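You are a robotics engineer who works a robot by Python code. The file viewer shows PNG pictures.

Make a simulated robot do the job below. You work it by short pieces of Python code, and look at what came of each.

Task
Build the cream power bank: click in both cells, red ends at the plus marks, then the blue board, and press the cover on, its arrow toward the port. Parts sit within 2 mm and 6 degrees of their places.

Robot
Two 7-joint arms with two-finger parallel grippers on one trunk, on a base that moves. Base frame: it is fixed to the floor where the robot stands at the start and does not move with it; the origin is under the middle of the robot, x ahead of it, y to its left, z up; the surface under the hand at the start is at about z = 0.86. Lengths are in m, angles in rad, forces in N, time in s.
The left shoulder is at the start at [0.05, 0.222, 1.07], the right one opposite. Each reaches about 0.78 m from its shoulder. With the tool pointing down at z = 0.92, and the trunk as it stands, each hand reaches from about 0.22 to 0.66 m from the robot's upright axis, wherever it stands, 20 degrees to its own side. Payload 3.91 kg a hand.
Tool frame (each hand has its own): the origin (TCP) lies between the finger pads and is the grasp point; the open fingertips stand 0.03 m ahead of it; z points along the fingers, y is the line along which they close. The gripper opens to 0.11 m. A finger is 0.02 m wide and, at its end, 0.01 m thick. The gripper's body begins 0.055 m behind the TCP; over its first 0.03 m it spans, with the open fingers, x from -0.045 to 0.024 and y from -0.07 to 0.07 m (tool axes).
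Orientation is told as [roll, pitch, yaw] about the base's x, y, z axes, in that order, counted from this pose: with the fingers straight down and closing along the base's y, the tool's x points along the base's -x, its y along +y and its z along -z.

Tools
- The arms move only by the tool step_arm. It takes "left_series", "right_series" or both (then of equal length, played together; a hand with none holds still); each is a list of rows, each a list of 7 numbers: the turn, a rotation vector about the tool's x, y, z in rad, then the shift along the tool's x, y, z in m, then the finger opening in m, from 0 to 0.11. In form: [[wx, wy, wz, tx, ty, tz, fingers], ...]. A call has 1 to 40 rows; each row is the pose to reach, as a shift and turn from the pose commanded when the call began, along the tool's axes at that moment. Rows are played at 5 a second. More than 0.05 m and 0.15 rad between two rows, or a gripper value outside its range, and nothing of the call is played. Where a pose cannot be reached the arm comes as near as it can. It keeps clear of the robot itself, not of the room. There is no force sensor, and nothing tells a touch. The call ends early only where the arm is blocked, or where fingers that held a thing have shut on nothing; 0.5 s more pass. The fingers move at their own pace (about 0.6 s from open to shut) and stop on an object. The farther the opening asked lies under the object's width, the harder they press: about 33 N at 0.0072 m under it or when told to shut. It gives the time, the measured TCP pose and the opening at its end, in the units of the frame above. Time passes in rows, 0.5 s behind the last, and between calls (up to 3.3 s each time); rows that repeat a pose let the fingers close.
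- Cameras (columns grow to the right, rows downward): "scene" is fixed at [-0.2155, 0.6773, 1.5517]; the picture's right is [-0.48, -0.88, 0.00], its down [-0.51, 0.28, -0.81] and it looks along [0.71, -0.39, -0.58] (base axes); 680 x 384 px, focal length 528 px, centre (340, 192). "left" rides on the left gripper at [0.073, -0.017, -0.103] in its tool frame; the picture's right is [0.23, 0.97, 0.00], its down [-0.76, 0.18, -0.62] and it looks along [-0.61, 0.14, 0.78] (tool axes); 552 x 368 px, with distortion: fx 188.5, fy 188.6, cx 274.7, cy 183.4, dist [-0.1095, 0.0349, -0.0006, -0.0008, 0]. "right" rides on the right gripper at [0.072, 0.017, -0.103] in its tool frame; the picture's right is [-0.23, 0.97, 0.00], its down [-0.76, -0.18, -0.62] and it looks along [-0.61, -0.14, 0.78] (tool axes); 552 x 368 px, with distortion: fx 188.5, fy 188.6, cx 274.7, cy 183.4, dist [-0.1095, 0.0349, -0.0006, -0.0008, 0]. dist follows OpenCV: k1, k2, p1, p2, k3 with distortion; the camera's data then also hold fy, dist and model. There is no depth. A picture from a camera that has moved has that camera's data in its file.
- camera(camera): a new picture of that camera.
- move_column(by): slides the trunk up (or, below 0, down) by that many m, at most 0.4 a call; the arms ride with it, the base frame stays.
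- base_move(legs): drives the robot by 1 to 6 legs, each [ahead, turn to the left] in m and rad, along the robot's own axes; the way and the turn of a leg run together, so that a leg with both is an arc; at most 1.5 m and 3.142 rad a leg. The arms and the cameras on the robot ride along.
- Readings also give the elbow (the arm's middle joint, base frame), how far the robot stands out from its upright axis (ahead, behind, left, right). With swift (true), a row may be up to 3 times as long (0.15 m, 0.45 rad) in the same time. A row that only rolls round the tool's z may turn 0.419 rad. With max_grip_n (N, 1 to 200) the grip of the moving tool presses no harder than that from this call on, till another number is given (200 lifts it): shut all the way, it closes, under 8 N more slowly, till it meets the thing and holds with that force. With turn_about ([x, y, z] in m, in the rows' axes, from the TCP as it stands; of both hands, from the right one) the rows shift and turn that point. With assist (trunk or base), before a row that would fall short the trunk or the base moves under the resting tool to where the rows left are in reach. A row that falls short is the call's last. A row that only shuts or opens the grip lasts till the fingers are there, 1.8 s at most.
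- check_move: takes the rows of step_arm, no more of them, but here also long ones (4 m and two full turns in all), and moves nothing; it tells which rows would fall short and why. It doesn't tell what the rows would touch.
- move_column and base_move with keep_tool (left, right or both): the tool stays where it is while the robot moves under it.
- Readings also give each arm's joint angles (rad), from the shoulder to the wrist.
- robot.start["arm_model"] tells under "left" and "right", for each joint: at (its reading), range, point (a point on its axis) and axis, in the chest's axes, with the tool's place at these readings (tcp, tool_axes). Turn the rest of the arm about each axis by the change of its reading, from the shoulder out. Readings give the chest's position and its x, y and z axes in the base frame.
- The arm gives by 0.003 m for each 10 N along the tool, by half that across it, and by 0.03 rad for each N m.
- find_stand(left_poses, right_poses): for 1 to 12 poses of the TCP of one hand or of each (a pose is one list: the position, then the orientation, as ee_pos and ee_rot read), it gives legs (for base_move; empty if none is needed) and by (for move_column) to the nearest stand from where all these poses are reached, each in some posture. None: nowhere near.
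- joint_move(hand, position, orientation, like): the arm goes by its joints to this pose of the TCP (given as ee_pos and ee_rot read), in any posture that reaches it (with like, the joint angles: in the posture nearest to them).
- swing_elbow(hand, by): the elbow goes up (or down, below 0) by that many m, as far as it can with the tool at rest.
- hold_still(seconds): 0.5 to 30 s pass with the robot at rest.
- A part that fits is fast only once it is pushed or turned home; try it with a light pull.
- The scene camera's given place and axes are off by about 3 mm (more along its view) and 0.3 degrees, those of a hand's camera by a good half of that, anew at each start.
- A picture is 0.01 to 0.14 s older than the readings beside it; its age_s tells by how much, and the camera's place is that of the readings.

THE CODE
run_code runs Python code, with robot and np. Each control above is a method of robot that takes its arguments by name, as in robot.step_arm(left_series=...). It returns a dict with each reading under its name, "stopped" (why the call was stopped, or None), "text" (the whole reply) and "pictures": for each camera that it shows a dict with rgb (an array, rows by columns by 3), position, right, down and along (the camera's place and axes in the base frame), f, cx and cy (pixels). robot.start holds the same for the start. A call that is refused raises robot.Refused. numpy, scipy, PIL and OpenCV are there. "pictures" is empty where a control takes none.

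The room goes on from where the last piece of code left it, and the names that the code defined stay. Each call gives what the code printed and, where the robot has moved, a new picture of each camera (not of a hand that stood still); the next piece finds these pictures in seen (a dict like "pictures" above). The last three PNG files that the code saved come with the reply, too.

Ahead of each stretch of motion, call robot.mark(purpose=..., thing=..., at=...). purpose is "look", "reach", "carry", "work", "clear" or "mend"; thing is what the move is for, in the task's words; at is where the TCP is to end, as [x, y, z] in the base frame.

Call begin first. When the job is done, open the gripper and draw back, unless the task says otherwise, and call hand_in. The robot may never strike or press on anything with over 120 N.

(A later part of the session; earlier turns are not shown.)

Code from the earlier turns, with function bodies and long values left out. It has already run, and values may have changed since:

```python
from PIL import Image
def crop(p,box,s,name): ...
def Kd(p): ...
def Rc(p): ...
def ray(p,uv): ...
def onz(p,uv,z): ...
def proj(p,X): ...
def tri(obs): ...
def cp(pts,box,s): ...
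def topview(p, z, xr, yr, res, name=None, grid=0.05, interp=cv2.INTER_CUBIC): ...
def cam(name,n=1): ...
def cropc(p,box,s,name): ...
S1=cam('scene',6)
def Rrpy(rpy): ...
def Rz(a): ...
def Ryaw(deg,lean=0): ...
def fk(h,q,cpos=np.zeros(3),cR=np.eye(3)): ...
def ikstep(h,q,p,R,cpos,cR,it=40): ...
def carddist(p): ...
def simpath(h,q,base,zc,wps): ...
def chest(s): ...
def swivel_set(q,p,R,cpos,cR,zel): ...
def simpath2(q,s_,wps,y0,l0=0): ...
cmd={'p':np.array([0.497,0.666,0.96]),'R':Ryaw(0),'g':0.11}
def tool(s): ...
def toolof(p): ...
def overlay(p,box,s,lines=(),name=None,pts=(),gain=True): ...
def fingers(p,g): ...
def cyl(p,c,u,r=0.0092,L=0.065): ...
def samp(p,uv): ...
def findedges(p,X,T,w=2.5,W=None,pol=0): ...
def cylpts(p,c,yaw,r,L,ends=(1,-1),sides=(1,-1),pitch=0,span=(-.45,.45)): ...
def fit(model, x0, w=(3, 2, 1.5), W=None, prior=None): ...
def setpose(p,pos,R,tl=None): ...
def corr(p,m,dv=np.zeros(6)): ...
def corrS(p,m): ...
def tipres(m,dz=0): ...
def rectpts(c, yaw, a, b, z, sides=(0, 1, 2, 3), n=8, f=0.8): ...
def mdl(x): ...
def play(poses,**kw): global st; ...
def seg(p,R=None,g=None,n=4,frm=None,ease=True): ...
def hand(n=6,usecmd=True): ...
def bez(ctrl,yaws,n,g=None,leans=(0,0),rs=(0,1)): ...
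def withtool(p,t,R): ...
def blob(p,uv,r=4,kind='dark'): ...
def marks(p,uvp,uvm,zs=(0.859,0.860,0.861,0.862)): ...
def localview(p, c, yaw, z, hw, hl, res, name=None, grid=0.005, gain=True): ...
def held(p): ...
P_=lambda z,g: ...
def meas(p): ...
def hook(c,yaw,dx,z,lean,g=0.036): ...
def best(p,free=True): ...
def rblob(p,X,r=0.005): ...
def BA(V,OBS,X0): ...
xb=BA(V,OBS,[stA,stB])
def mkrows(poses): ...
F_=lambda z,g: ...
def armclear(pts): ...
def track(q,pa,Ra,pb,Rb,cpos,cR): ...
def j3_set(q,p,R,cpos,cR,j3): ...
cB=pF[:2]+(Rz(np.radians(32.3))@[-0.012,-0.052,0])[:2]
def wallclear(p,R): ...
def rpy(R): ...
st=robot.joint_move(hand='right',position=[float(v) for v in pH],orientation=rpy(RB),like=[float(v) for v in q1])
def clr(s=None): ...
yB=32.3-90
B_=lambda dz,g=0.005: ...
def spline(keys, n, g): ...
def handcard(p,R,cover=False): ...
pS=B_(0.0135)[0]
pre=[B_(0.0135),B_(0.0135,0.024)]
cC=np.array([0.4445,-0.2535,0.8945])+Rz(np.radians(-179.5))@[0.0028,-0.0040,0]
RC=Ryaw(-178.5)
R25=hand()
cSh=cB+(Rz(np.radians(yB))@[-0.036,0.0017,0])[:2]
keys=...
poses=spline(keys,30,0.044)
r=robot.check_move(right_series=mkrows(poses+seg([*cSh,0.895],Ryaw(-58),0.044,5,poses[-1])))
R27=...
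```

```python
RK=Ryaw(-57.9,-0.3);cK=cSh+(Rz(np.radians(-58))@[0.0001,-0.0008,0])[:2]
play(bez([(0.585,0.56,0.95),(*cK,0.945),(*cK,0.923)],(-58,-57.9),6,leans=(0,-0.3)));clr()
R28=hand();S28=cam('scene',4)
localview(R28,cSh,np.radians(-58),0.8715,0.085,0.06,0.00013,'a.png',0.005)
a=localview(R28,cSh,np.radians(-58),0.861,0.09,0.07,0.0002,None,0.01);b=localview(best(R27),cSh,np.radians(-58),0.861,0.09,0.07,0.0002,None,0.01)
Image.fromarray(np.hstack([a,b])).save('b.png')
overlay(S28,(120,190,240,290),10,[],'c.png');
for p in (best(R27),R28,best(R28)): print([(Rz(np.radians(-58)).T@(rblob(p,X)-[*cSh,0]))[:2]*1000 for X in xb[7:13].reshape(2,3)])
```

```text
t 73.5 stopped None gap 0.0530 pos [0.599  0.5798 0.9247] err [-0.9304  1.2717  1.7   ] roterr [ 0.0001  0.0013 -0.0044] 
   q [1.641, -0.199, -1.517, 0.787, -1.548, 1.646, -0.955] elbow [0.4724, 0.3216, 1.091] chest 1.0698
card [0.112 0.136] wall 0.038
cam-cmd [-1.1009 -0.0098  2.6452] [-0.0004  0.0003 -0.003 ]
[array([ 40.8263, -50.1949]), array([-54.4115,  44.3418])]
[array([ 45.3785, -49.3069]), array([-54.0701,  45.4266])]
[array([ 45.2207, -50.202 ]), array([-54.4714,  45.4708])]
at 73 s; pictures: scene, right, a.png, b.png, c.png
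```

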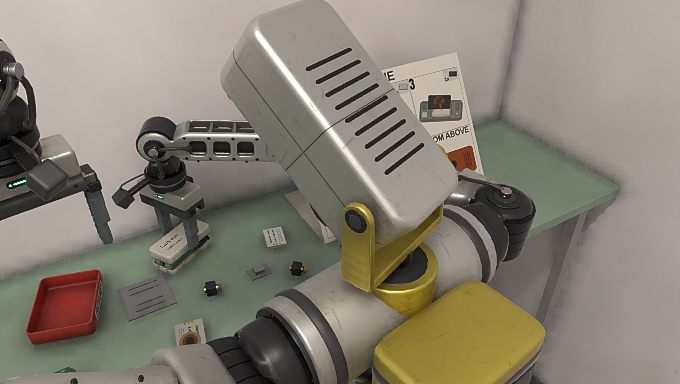

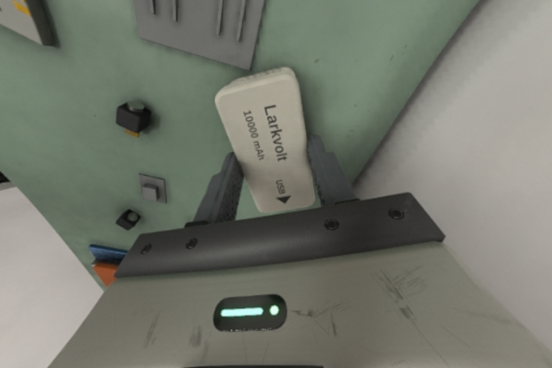

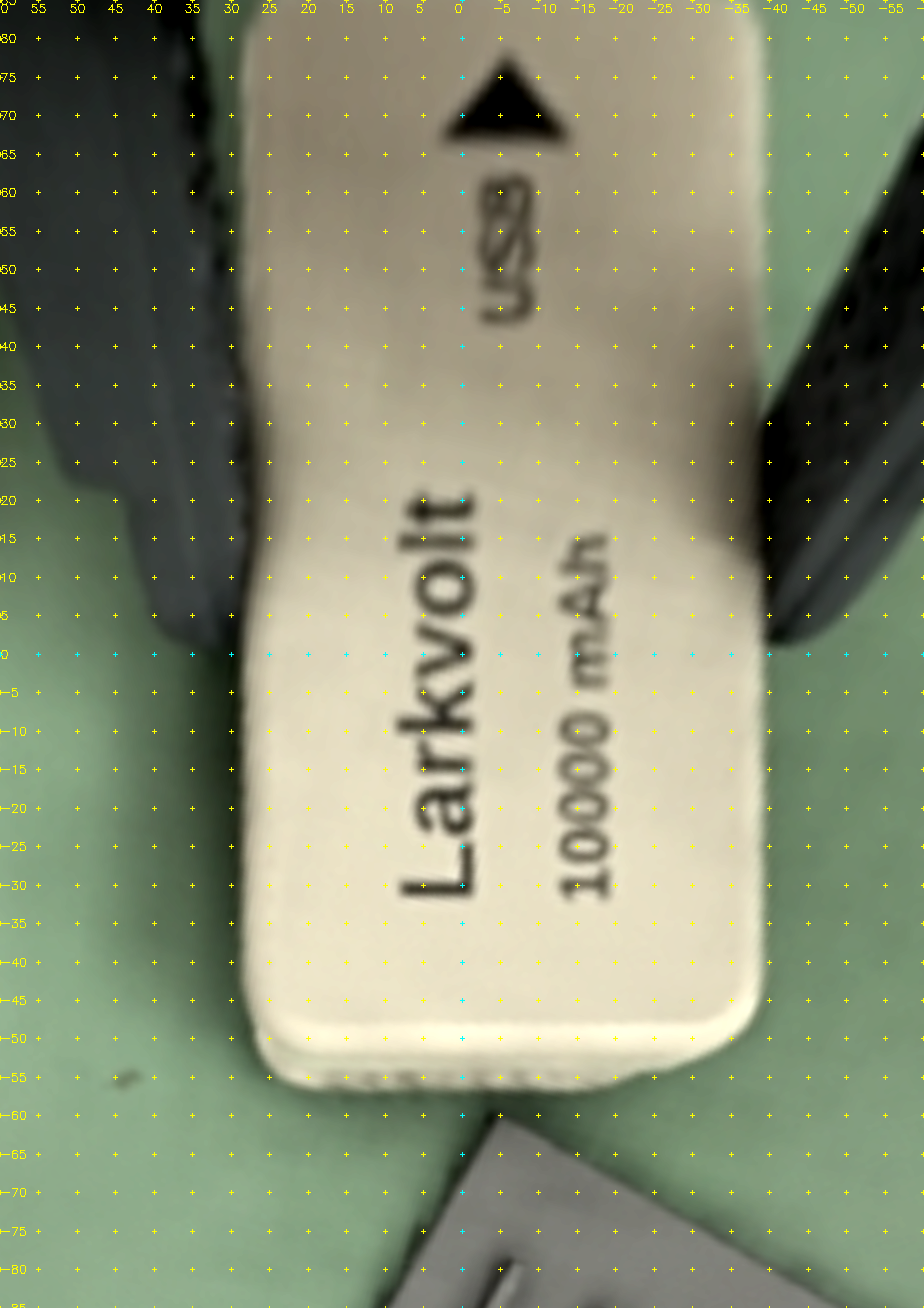

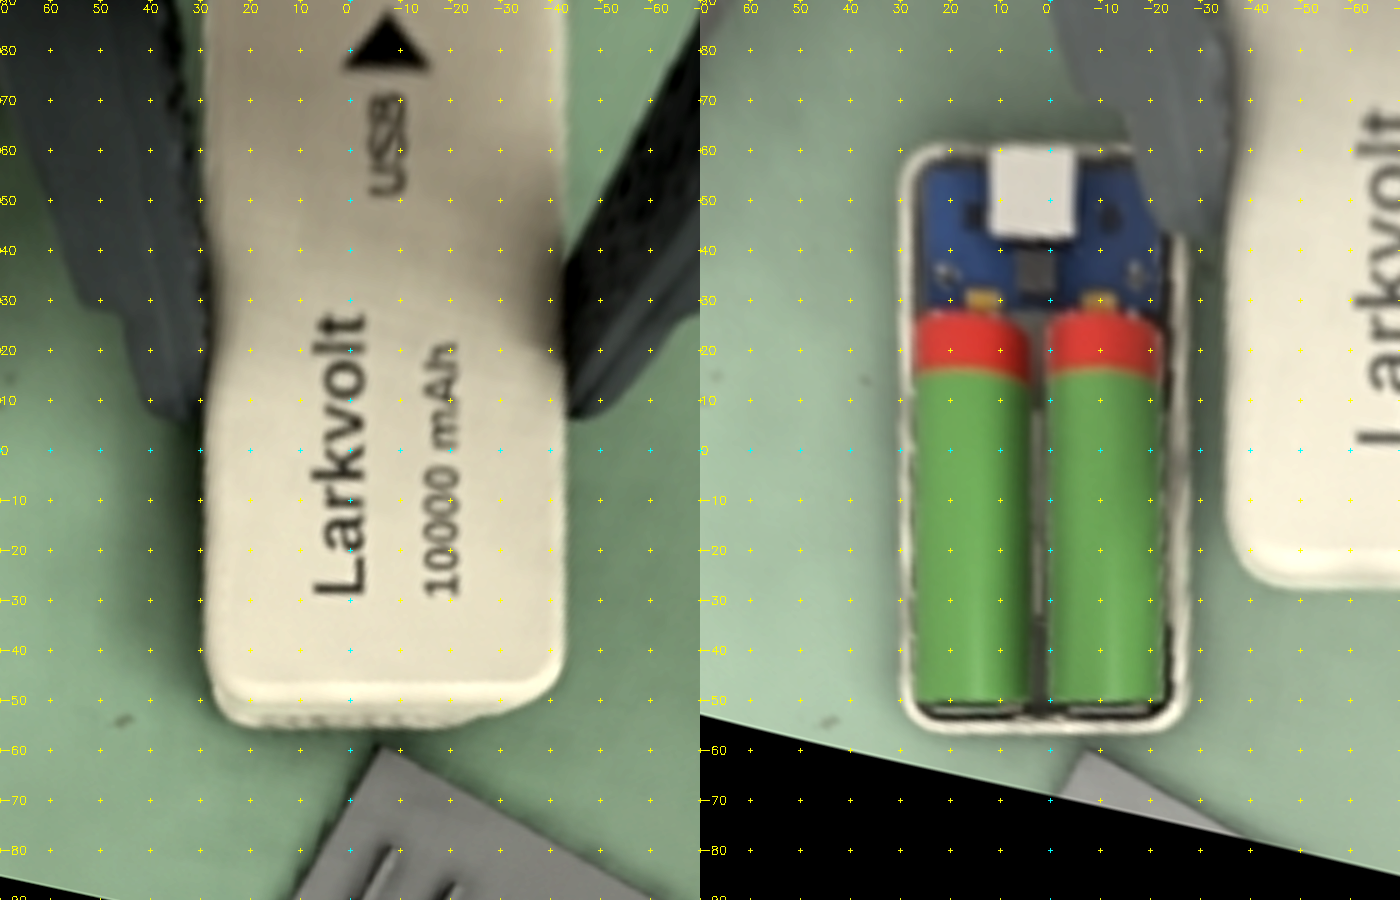

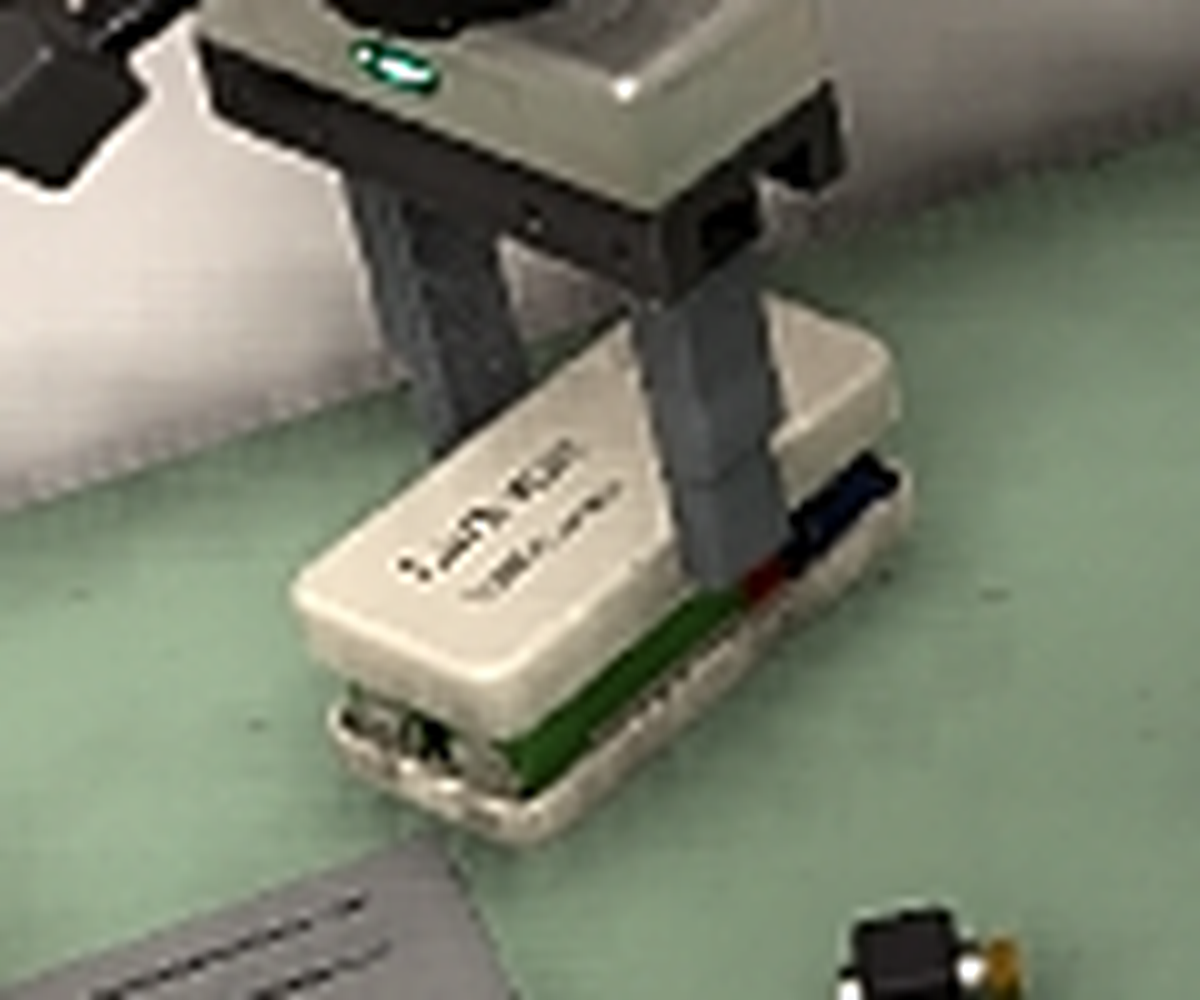

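```python
cK=cK+(Rz(np.radians(-58))@[0.0001,0.0003,0])[:2]
K_=lambda z,g=0.044:(np.r_[cK,z],RK,g)
play([K_(0.919),K_(0.914),K_(0.910)])
R29=hand();S29=cam('scene',4)
localview(R29,cSh+(Rz(np.radians(-58))@[-0.04,0,0])[:2],np.radians(-58),0.8715,0.035,0.055,0.00008,'a.png',0.005)
localview(R29,cmd['p'],np.radians(-58),cmd['p'][2]-0.019,0.075,0.06,0.00013,'b.png',0.005)
overlay(S29,(120,190,240,290),10,[],'c.png');
for p in (R29,best(R29)): print((Rz(np.radians(-58)).T@(rblob(p,xb[10:13])-[*cSh,0]))[:2]*1000)
```

```text
t 74.6 stopped None gap 0.0530 pos [0.6002 0.5784 0.9098] err [-0.0378 -0.2025 -0.2   ] roterr [ 0.0001  0.0013 -0.0044] 
   q [1.616, -0.197, -1.529, 0.791, -1.559, 1.623, -0.955] elbow [0.4689, 0.3186, 1.0827] chest 1.0698
cam-cmd [-1.469   0.8085  0.7918] [ 0.0001  0.001  -0.0014]
[-54.0123  45.0647]
[-54.3285  44.8926]
at 75 s; pictures: scene, right, a.png, b.png, c.png
```

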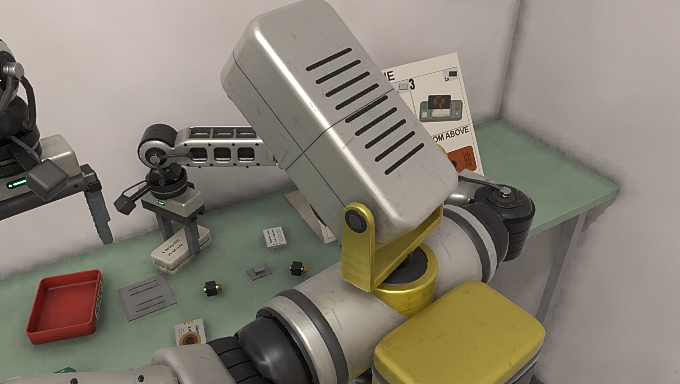

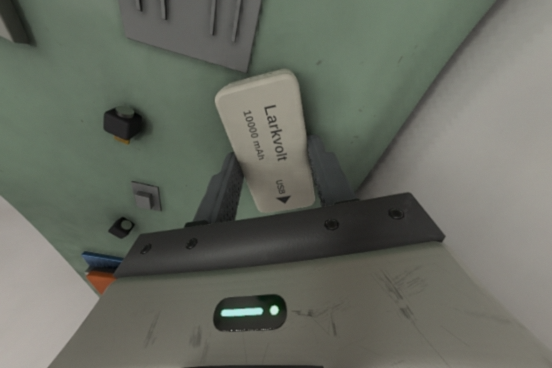

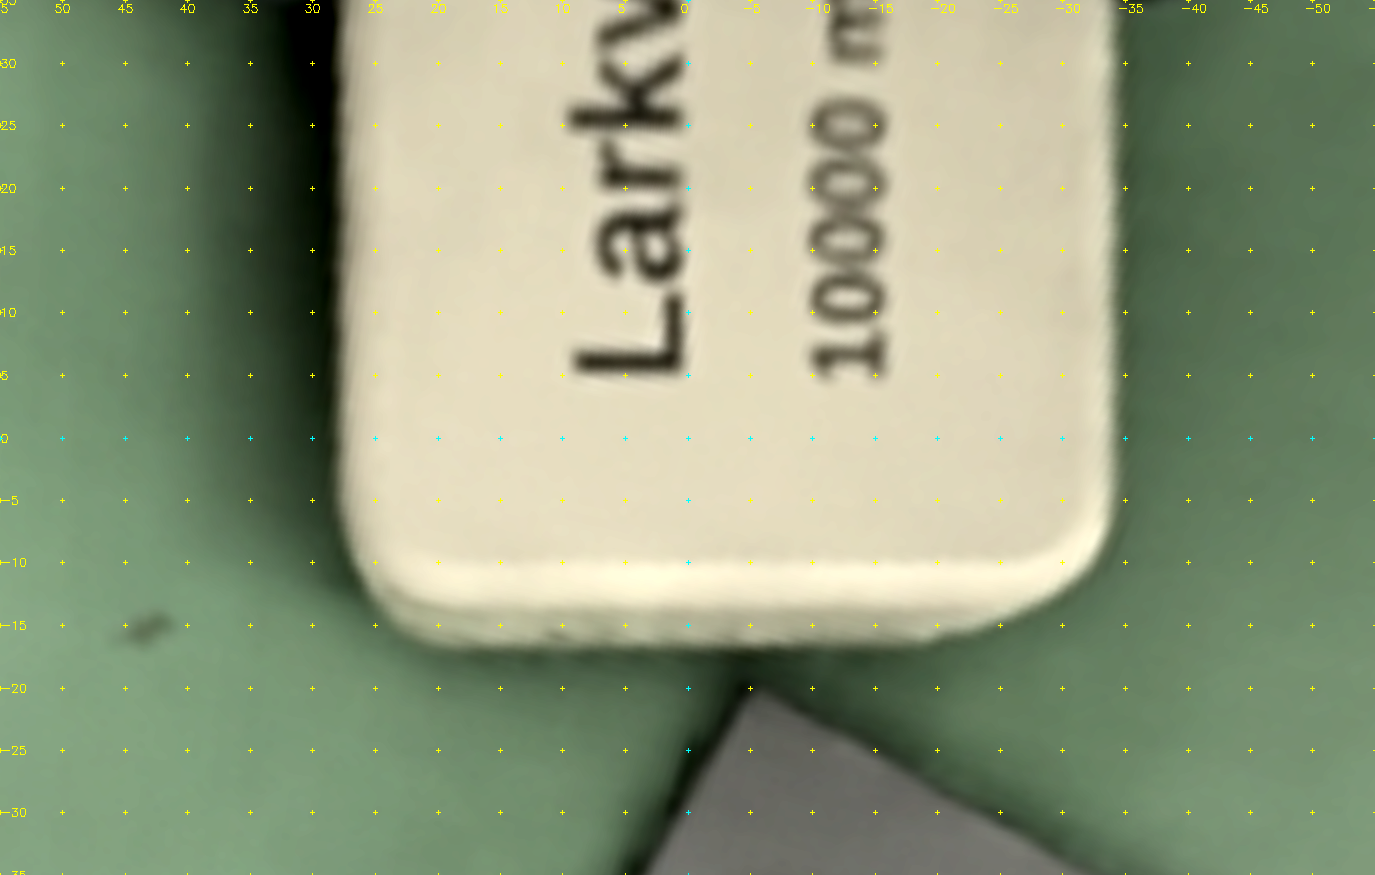

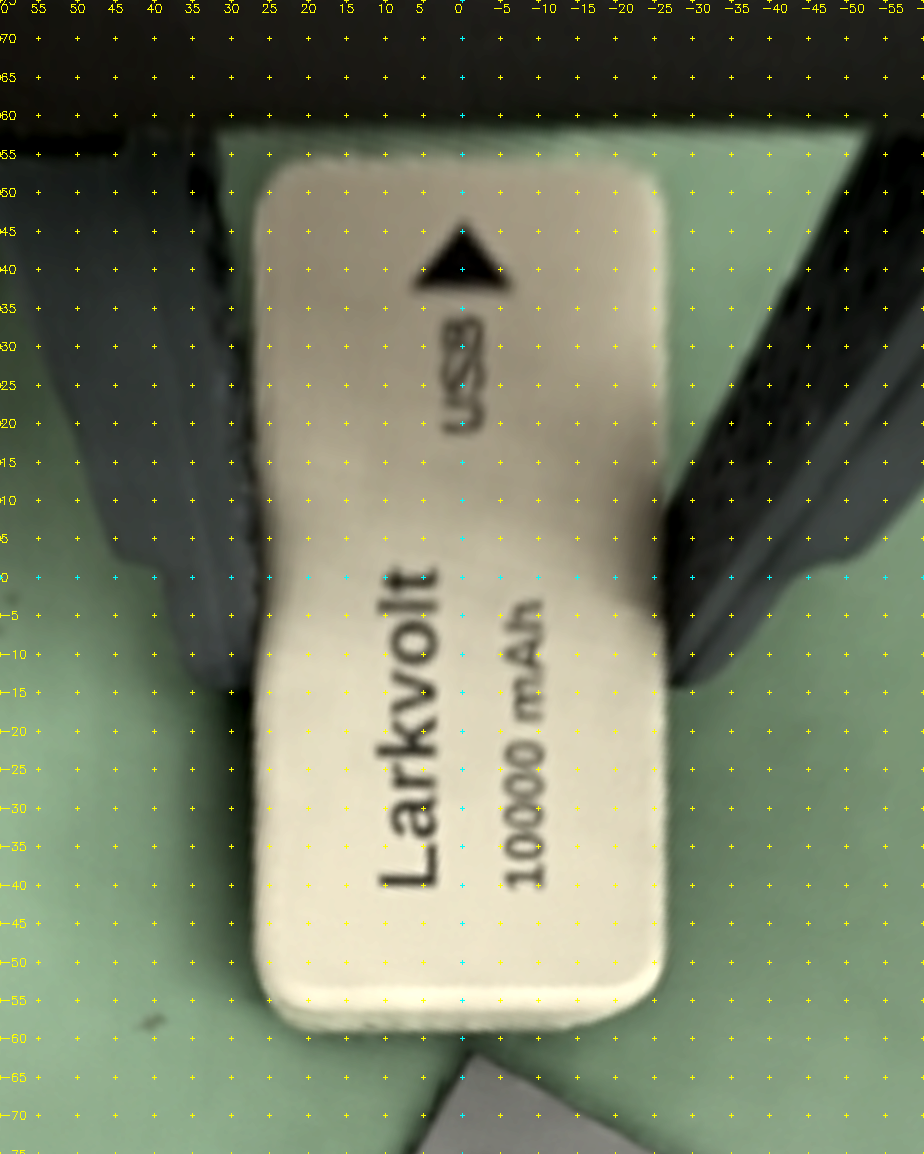

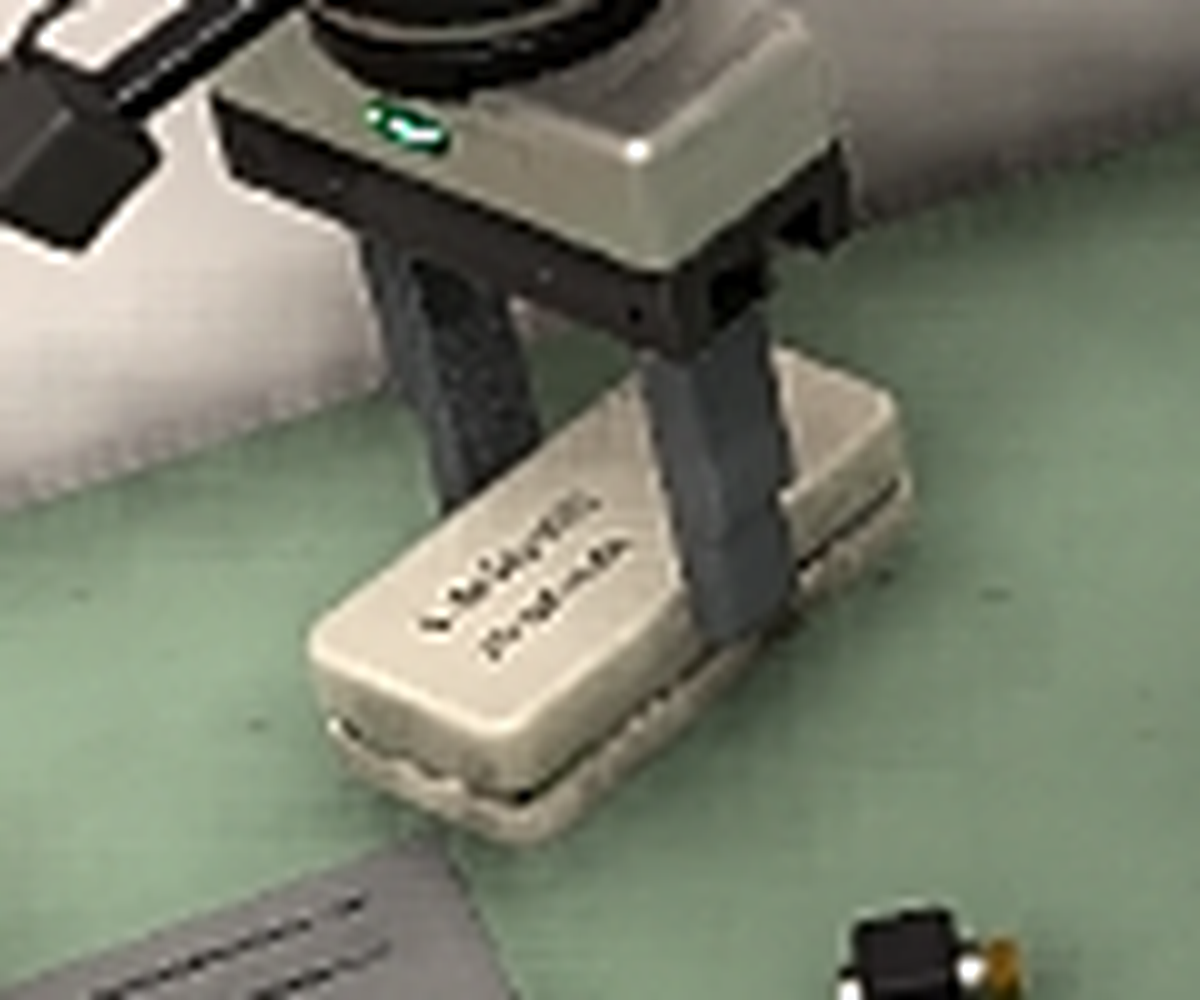

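```python
robot.mark(purpose='work',thing='cover',at=[float(cK[0]),float(cK[1]),0.905])
cK=cK+(Rz(np.radians(-58))@[0.0002,0.0002,0])[:2]
play([K_(0.907),K_(0.904),K_(0.900),K_(0.896)])
R30=hand();S30=cam('scene',4)
localview(R30,cmd['p'],np.radians(-58),cmd['p'][2]-0.019,0.075,0.06,0.00013,'b.png',0.005)
overlay(S30,(120,190,240,290),10,[],'c.png');
```

```text
t 75.5 stopped None gap 0.0530 pos [0.6001 0.5783 0.9046] err [-0.4134 -0.2389  8.6   ] roterr [ 0.0008 -0.0054 -0.0045] 
   q [1.606, -0.195, -1.534, 0.794, -1.566, 1.609, -0.953] elbow [0.4706, 0.3196, 1.0822] chest 1.071
cam-cmd [-0.8762  0.8385  8.9759] [ 0.0037 -0.0045 -0.0015]
at 76 s; pictures: scene, right, b.png, c.png
```

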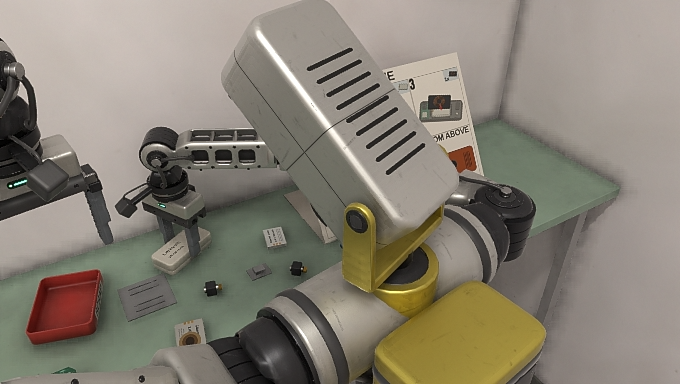

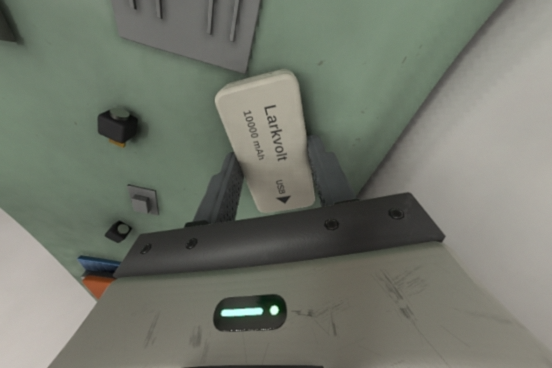

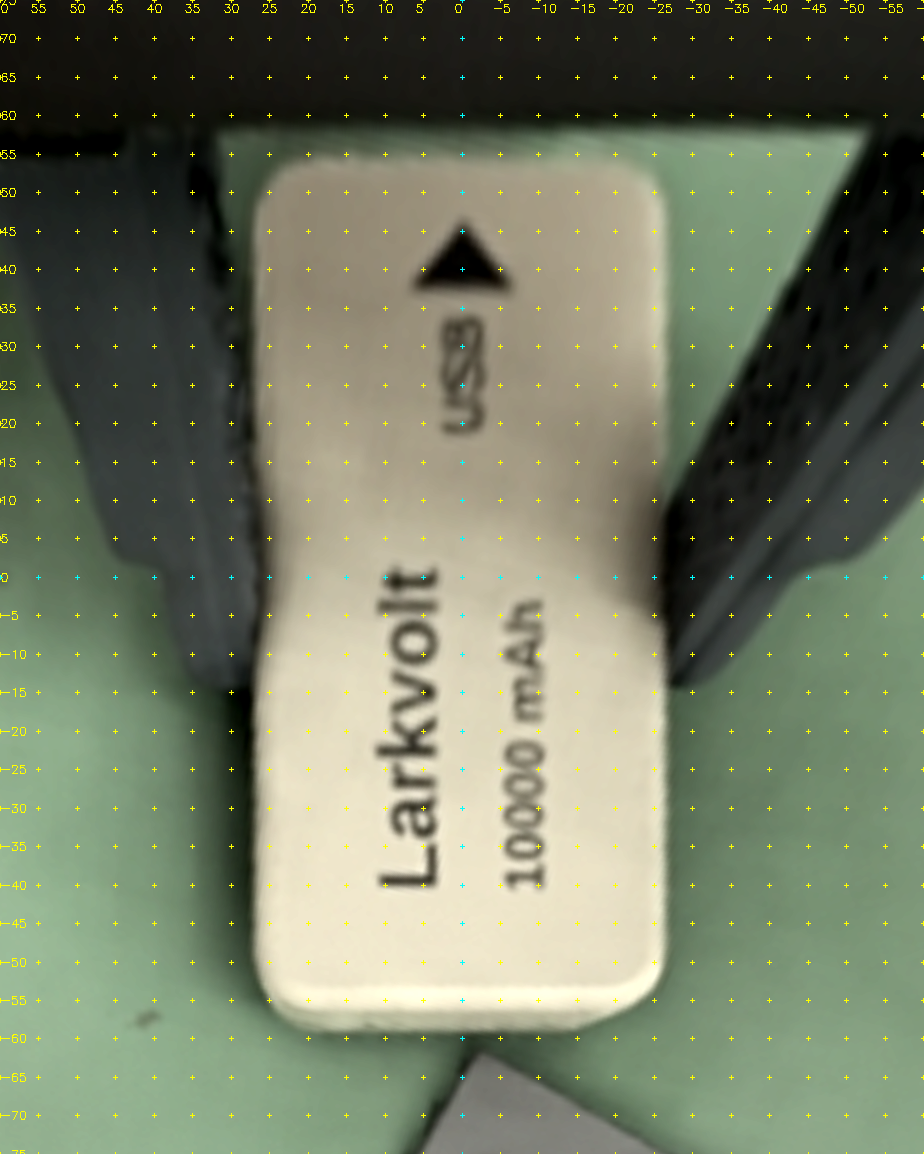

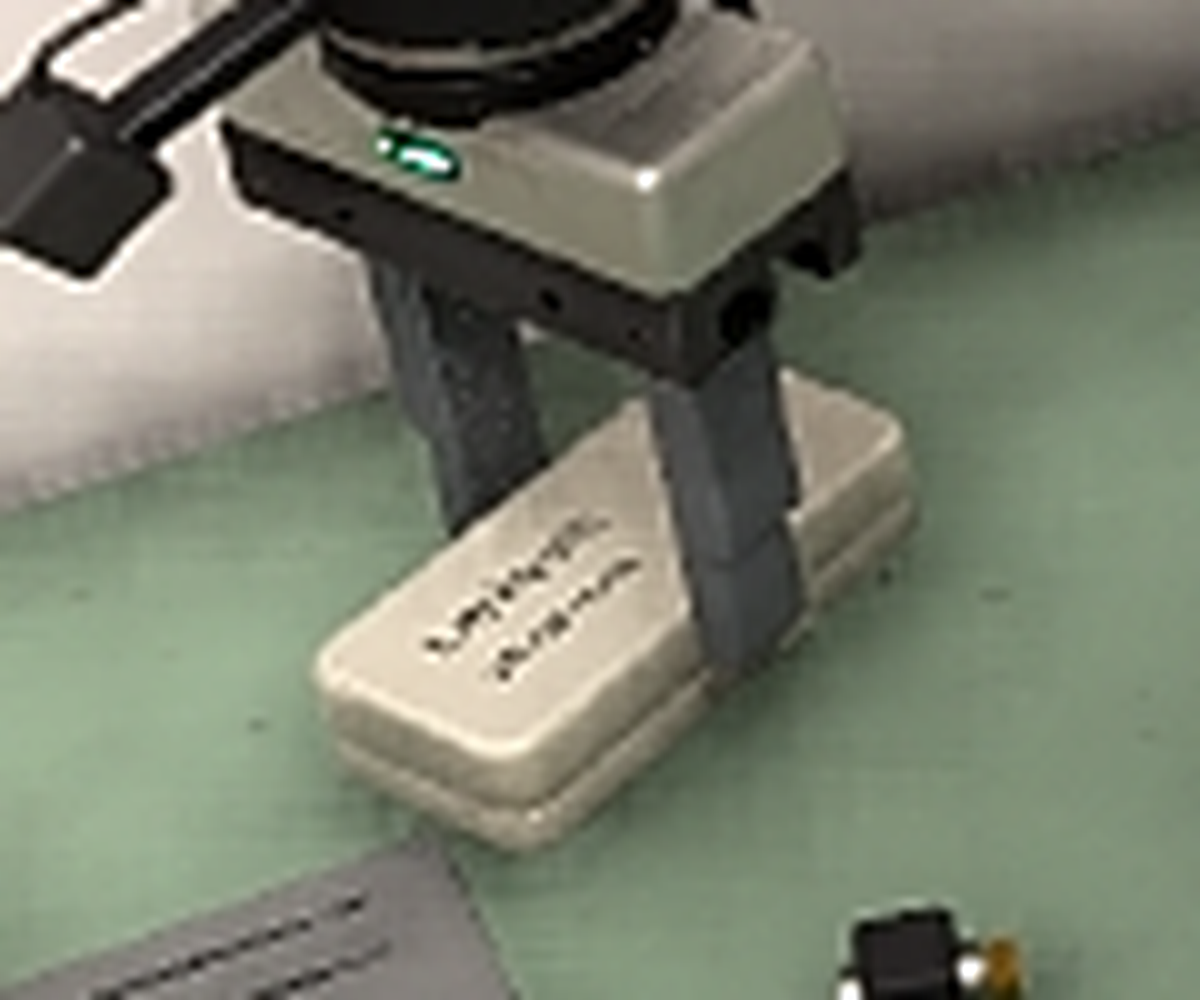

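```python
play([K_(0.903),K_(0.908),K_(0.912)])
R31=hand();S31=cam('scene',4)
overlay(S31,(120,190,240,290),10,[],'c.png');
L31=cam('left',3);overlay(L31,(60,110,200,230),8,[],'b.png');
```

```text
t 76.5 stopped None gap 0.0530 pos [0.6013 0.5784 0.9111] err [ 0.7866 -0.1389 -0.9   ] roterr [ 0.     -0.0024 -0.0025] 
   q [1.618, -0.197, -1.529, 0.791, -1.557, 1.623, -0.955] elbow [0.4676, 0.3198, 1.0848] chest 1.0693
cam-cmd [-0.3827 -0.0897 -2.6972] [ 0.0004 -0.0003 -0.001 ]
at 77 s; pictures: scene, right, c.png, b.png
```

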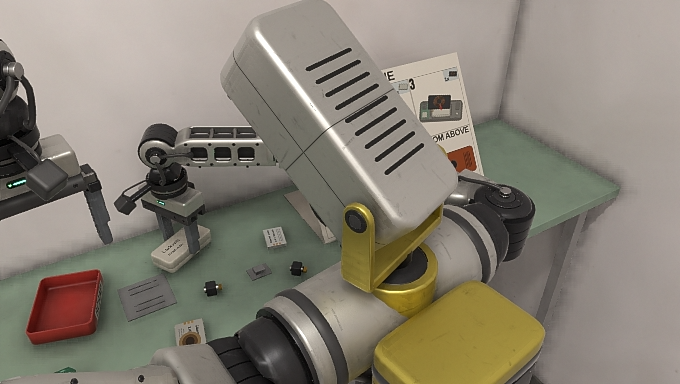

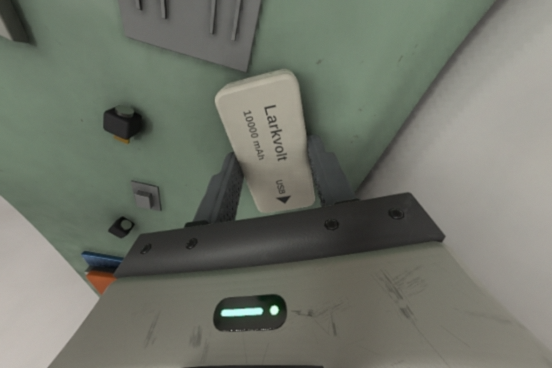

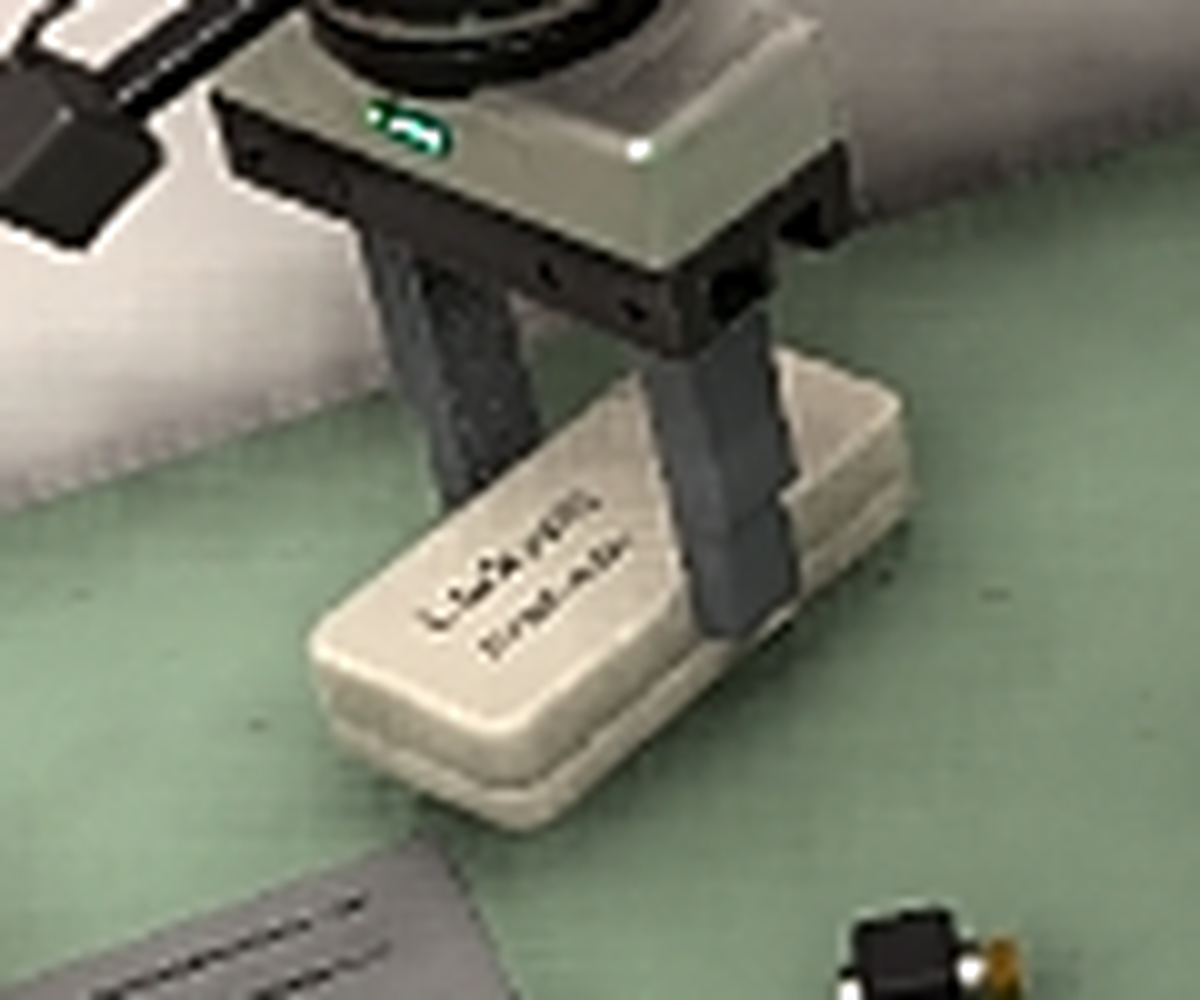

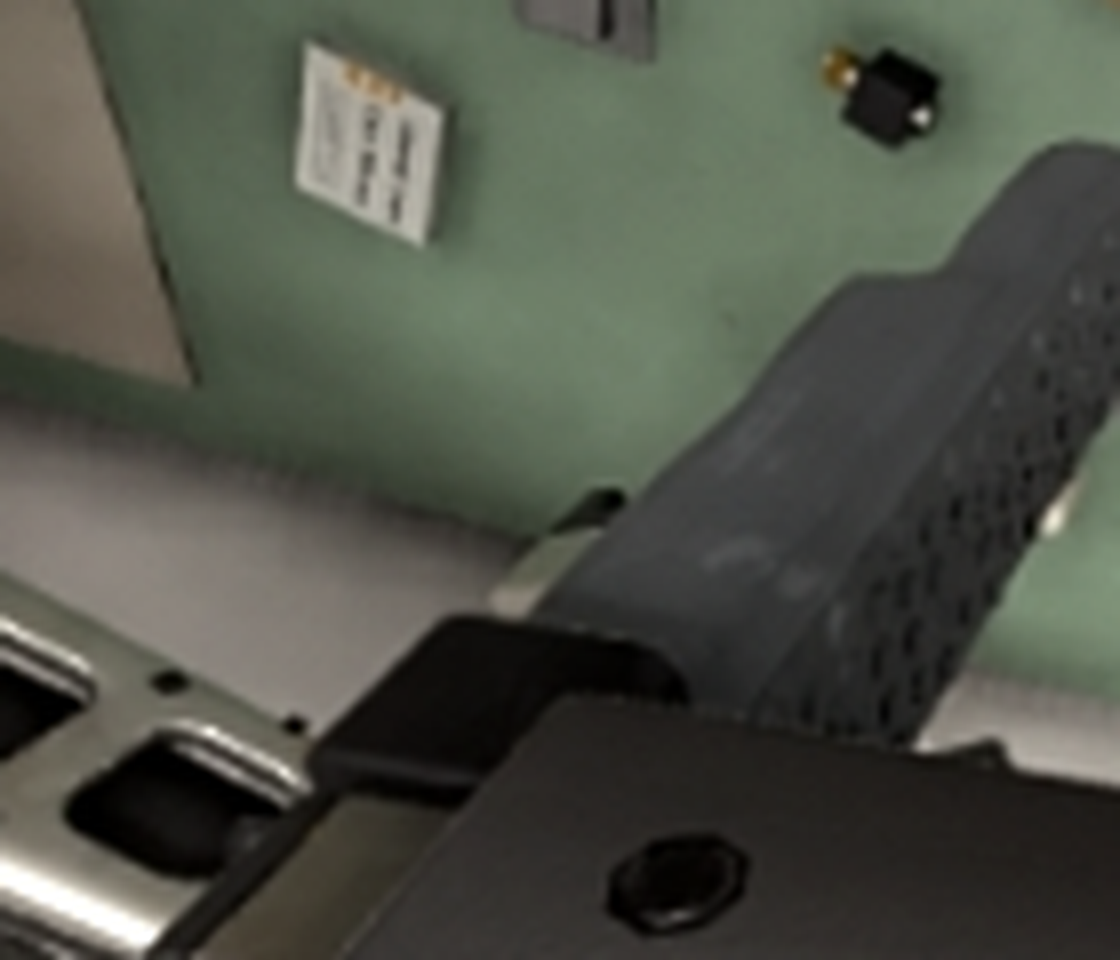

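```python
robot.mark(purpose='clear',thing='power bank',at=[0.53,0.52,1.01])
pre=[K_(0.908),K_(0.9045),K_(0.9045,0.08)]
poses=spline([(*cK,0.9045,-57.9,-0.3),(cK[0]-0.002,cK[1]-0.002,0.95,-57.9,0),(0.53,0.52,1.01,-57.9,0)],7,0.08)
r=robot.check_move(right_series=mkrows(pre+poses));print(r['text'],min(wallclear(p,R) for p,R,g in poses))
if 'every row' in r['text']:
    play(pre+poses);clr()
    R32=hand();S32=cam('scene',4)
    localview(best(R32),cSh,np.radians(-58),0.886,0.075,0.06,0.00013,'a.png',0.005)
    overlay(S32,(120,190,240,290),10,[],'c.png')
    Image.fromarray(((S32['rgb'].astype(int)+S1['rgb'])//2).astype('u1')).resize((1360,768),Image.LANCZOS).save('b.png')
```

```text
every row is in reach 0.03661872070460215
t 79.3 stopped None gap 0.0801 pos [0.5298 0.5206 1.0098] err [-0.2  0.6 -0.2] roterr [ 0.0045  0.0004 -0.0025] 
   q [1.791, 0.08, -1.428, 1.356, -1.386, 1.768, -0.635] elbow [0.487, 0.2391, 1.1369] chest 1.0697
card [0.128 0.144] wall 0.11
cam-cmd [ 0.4341  0.3258 -1.2035] [ 0.0047  0.0031 -0.0015]
at 79 s; pictures: scene, right, a.png, c.png, b.png
```

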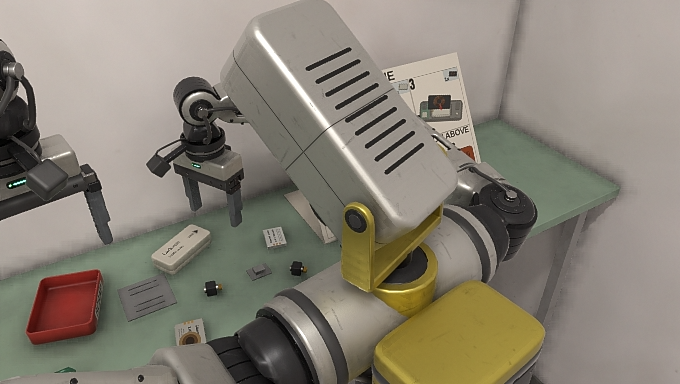

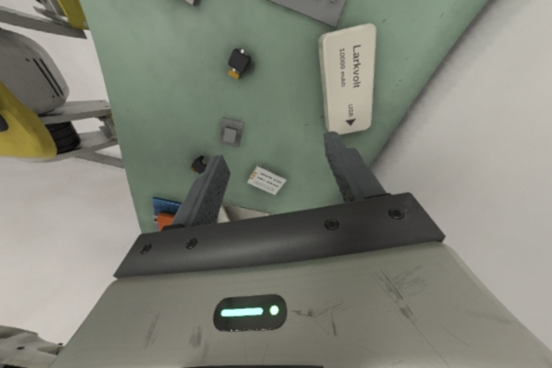

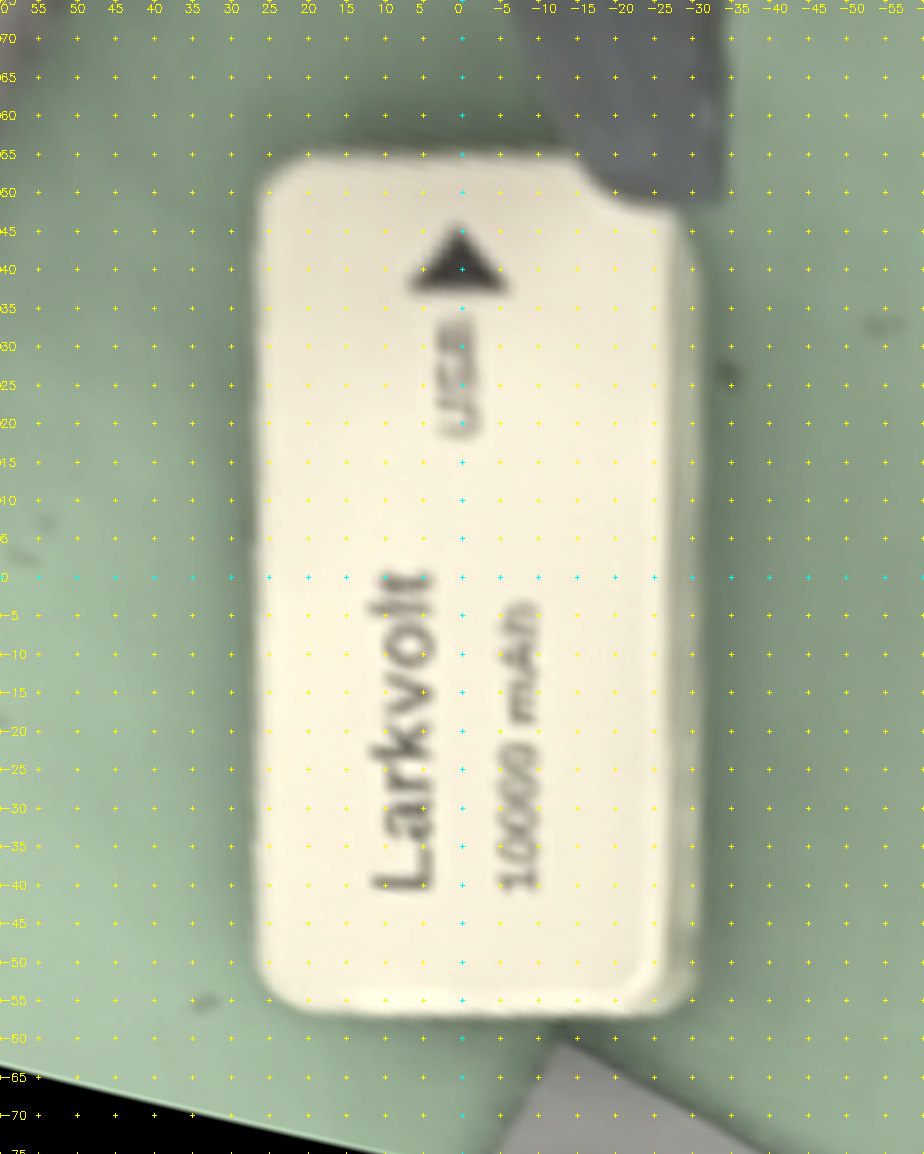

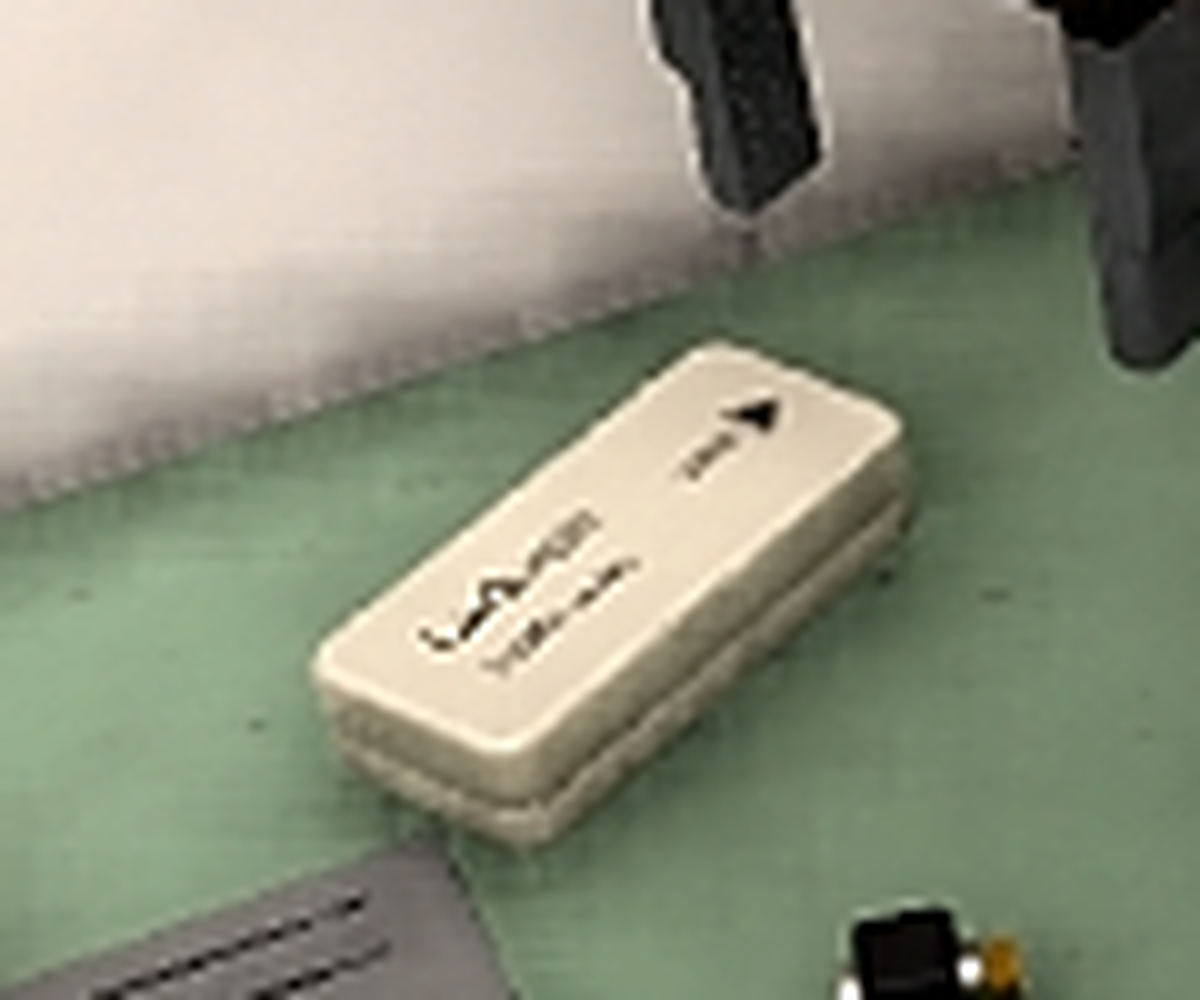

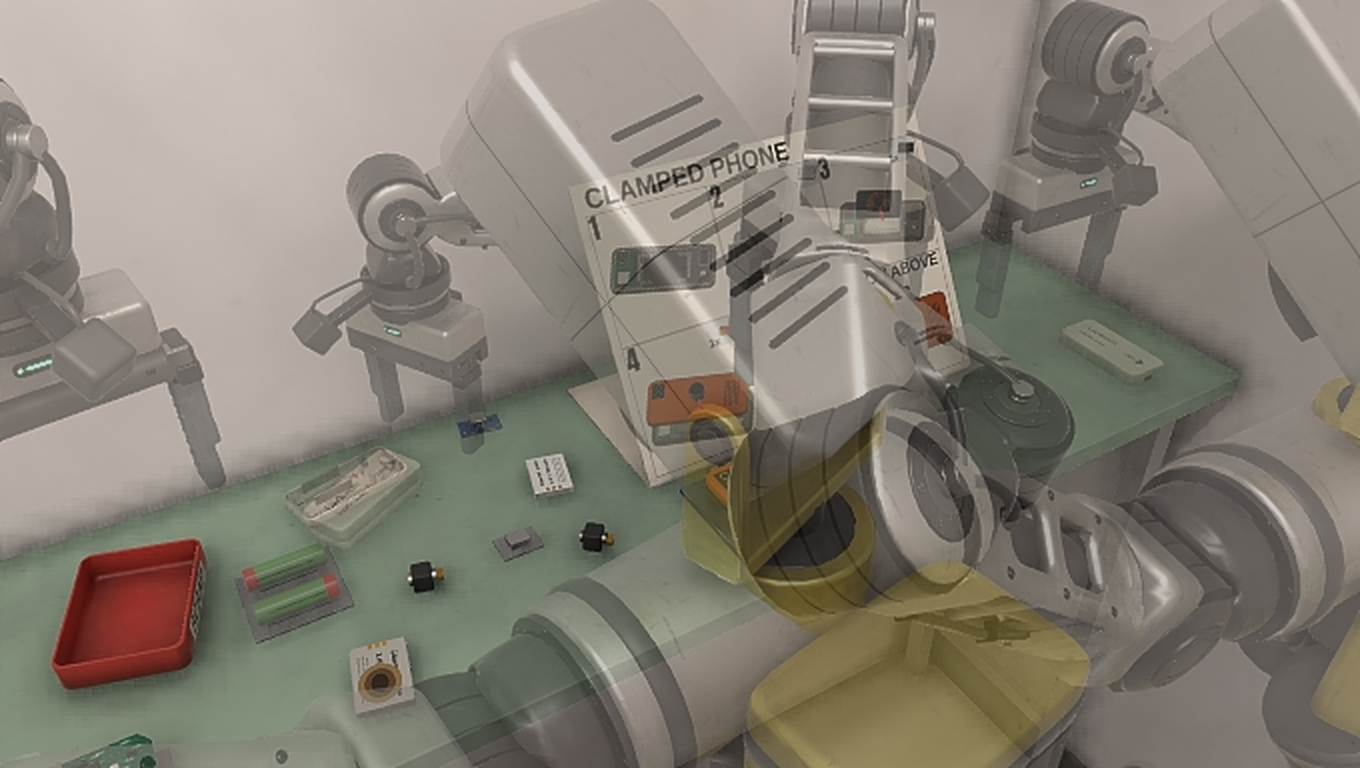

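Request:
hand_in()

```text
Handed in.
```

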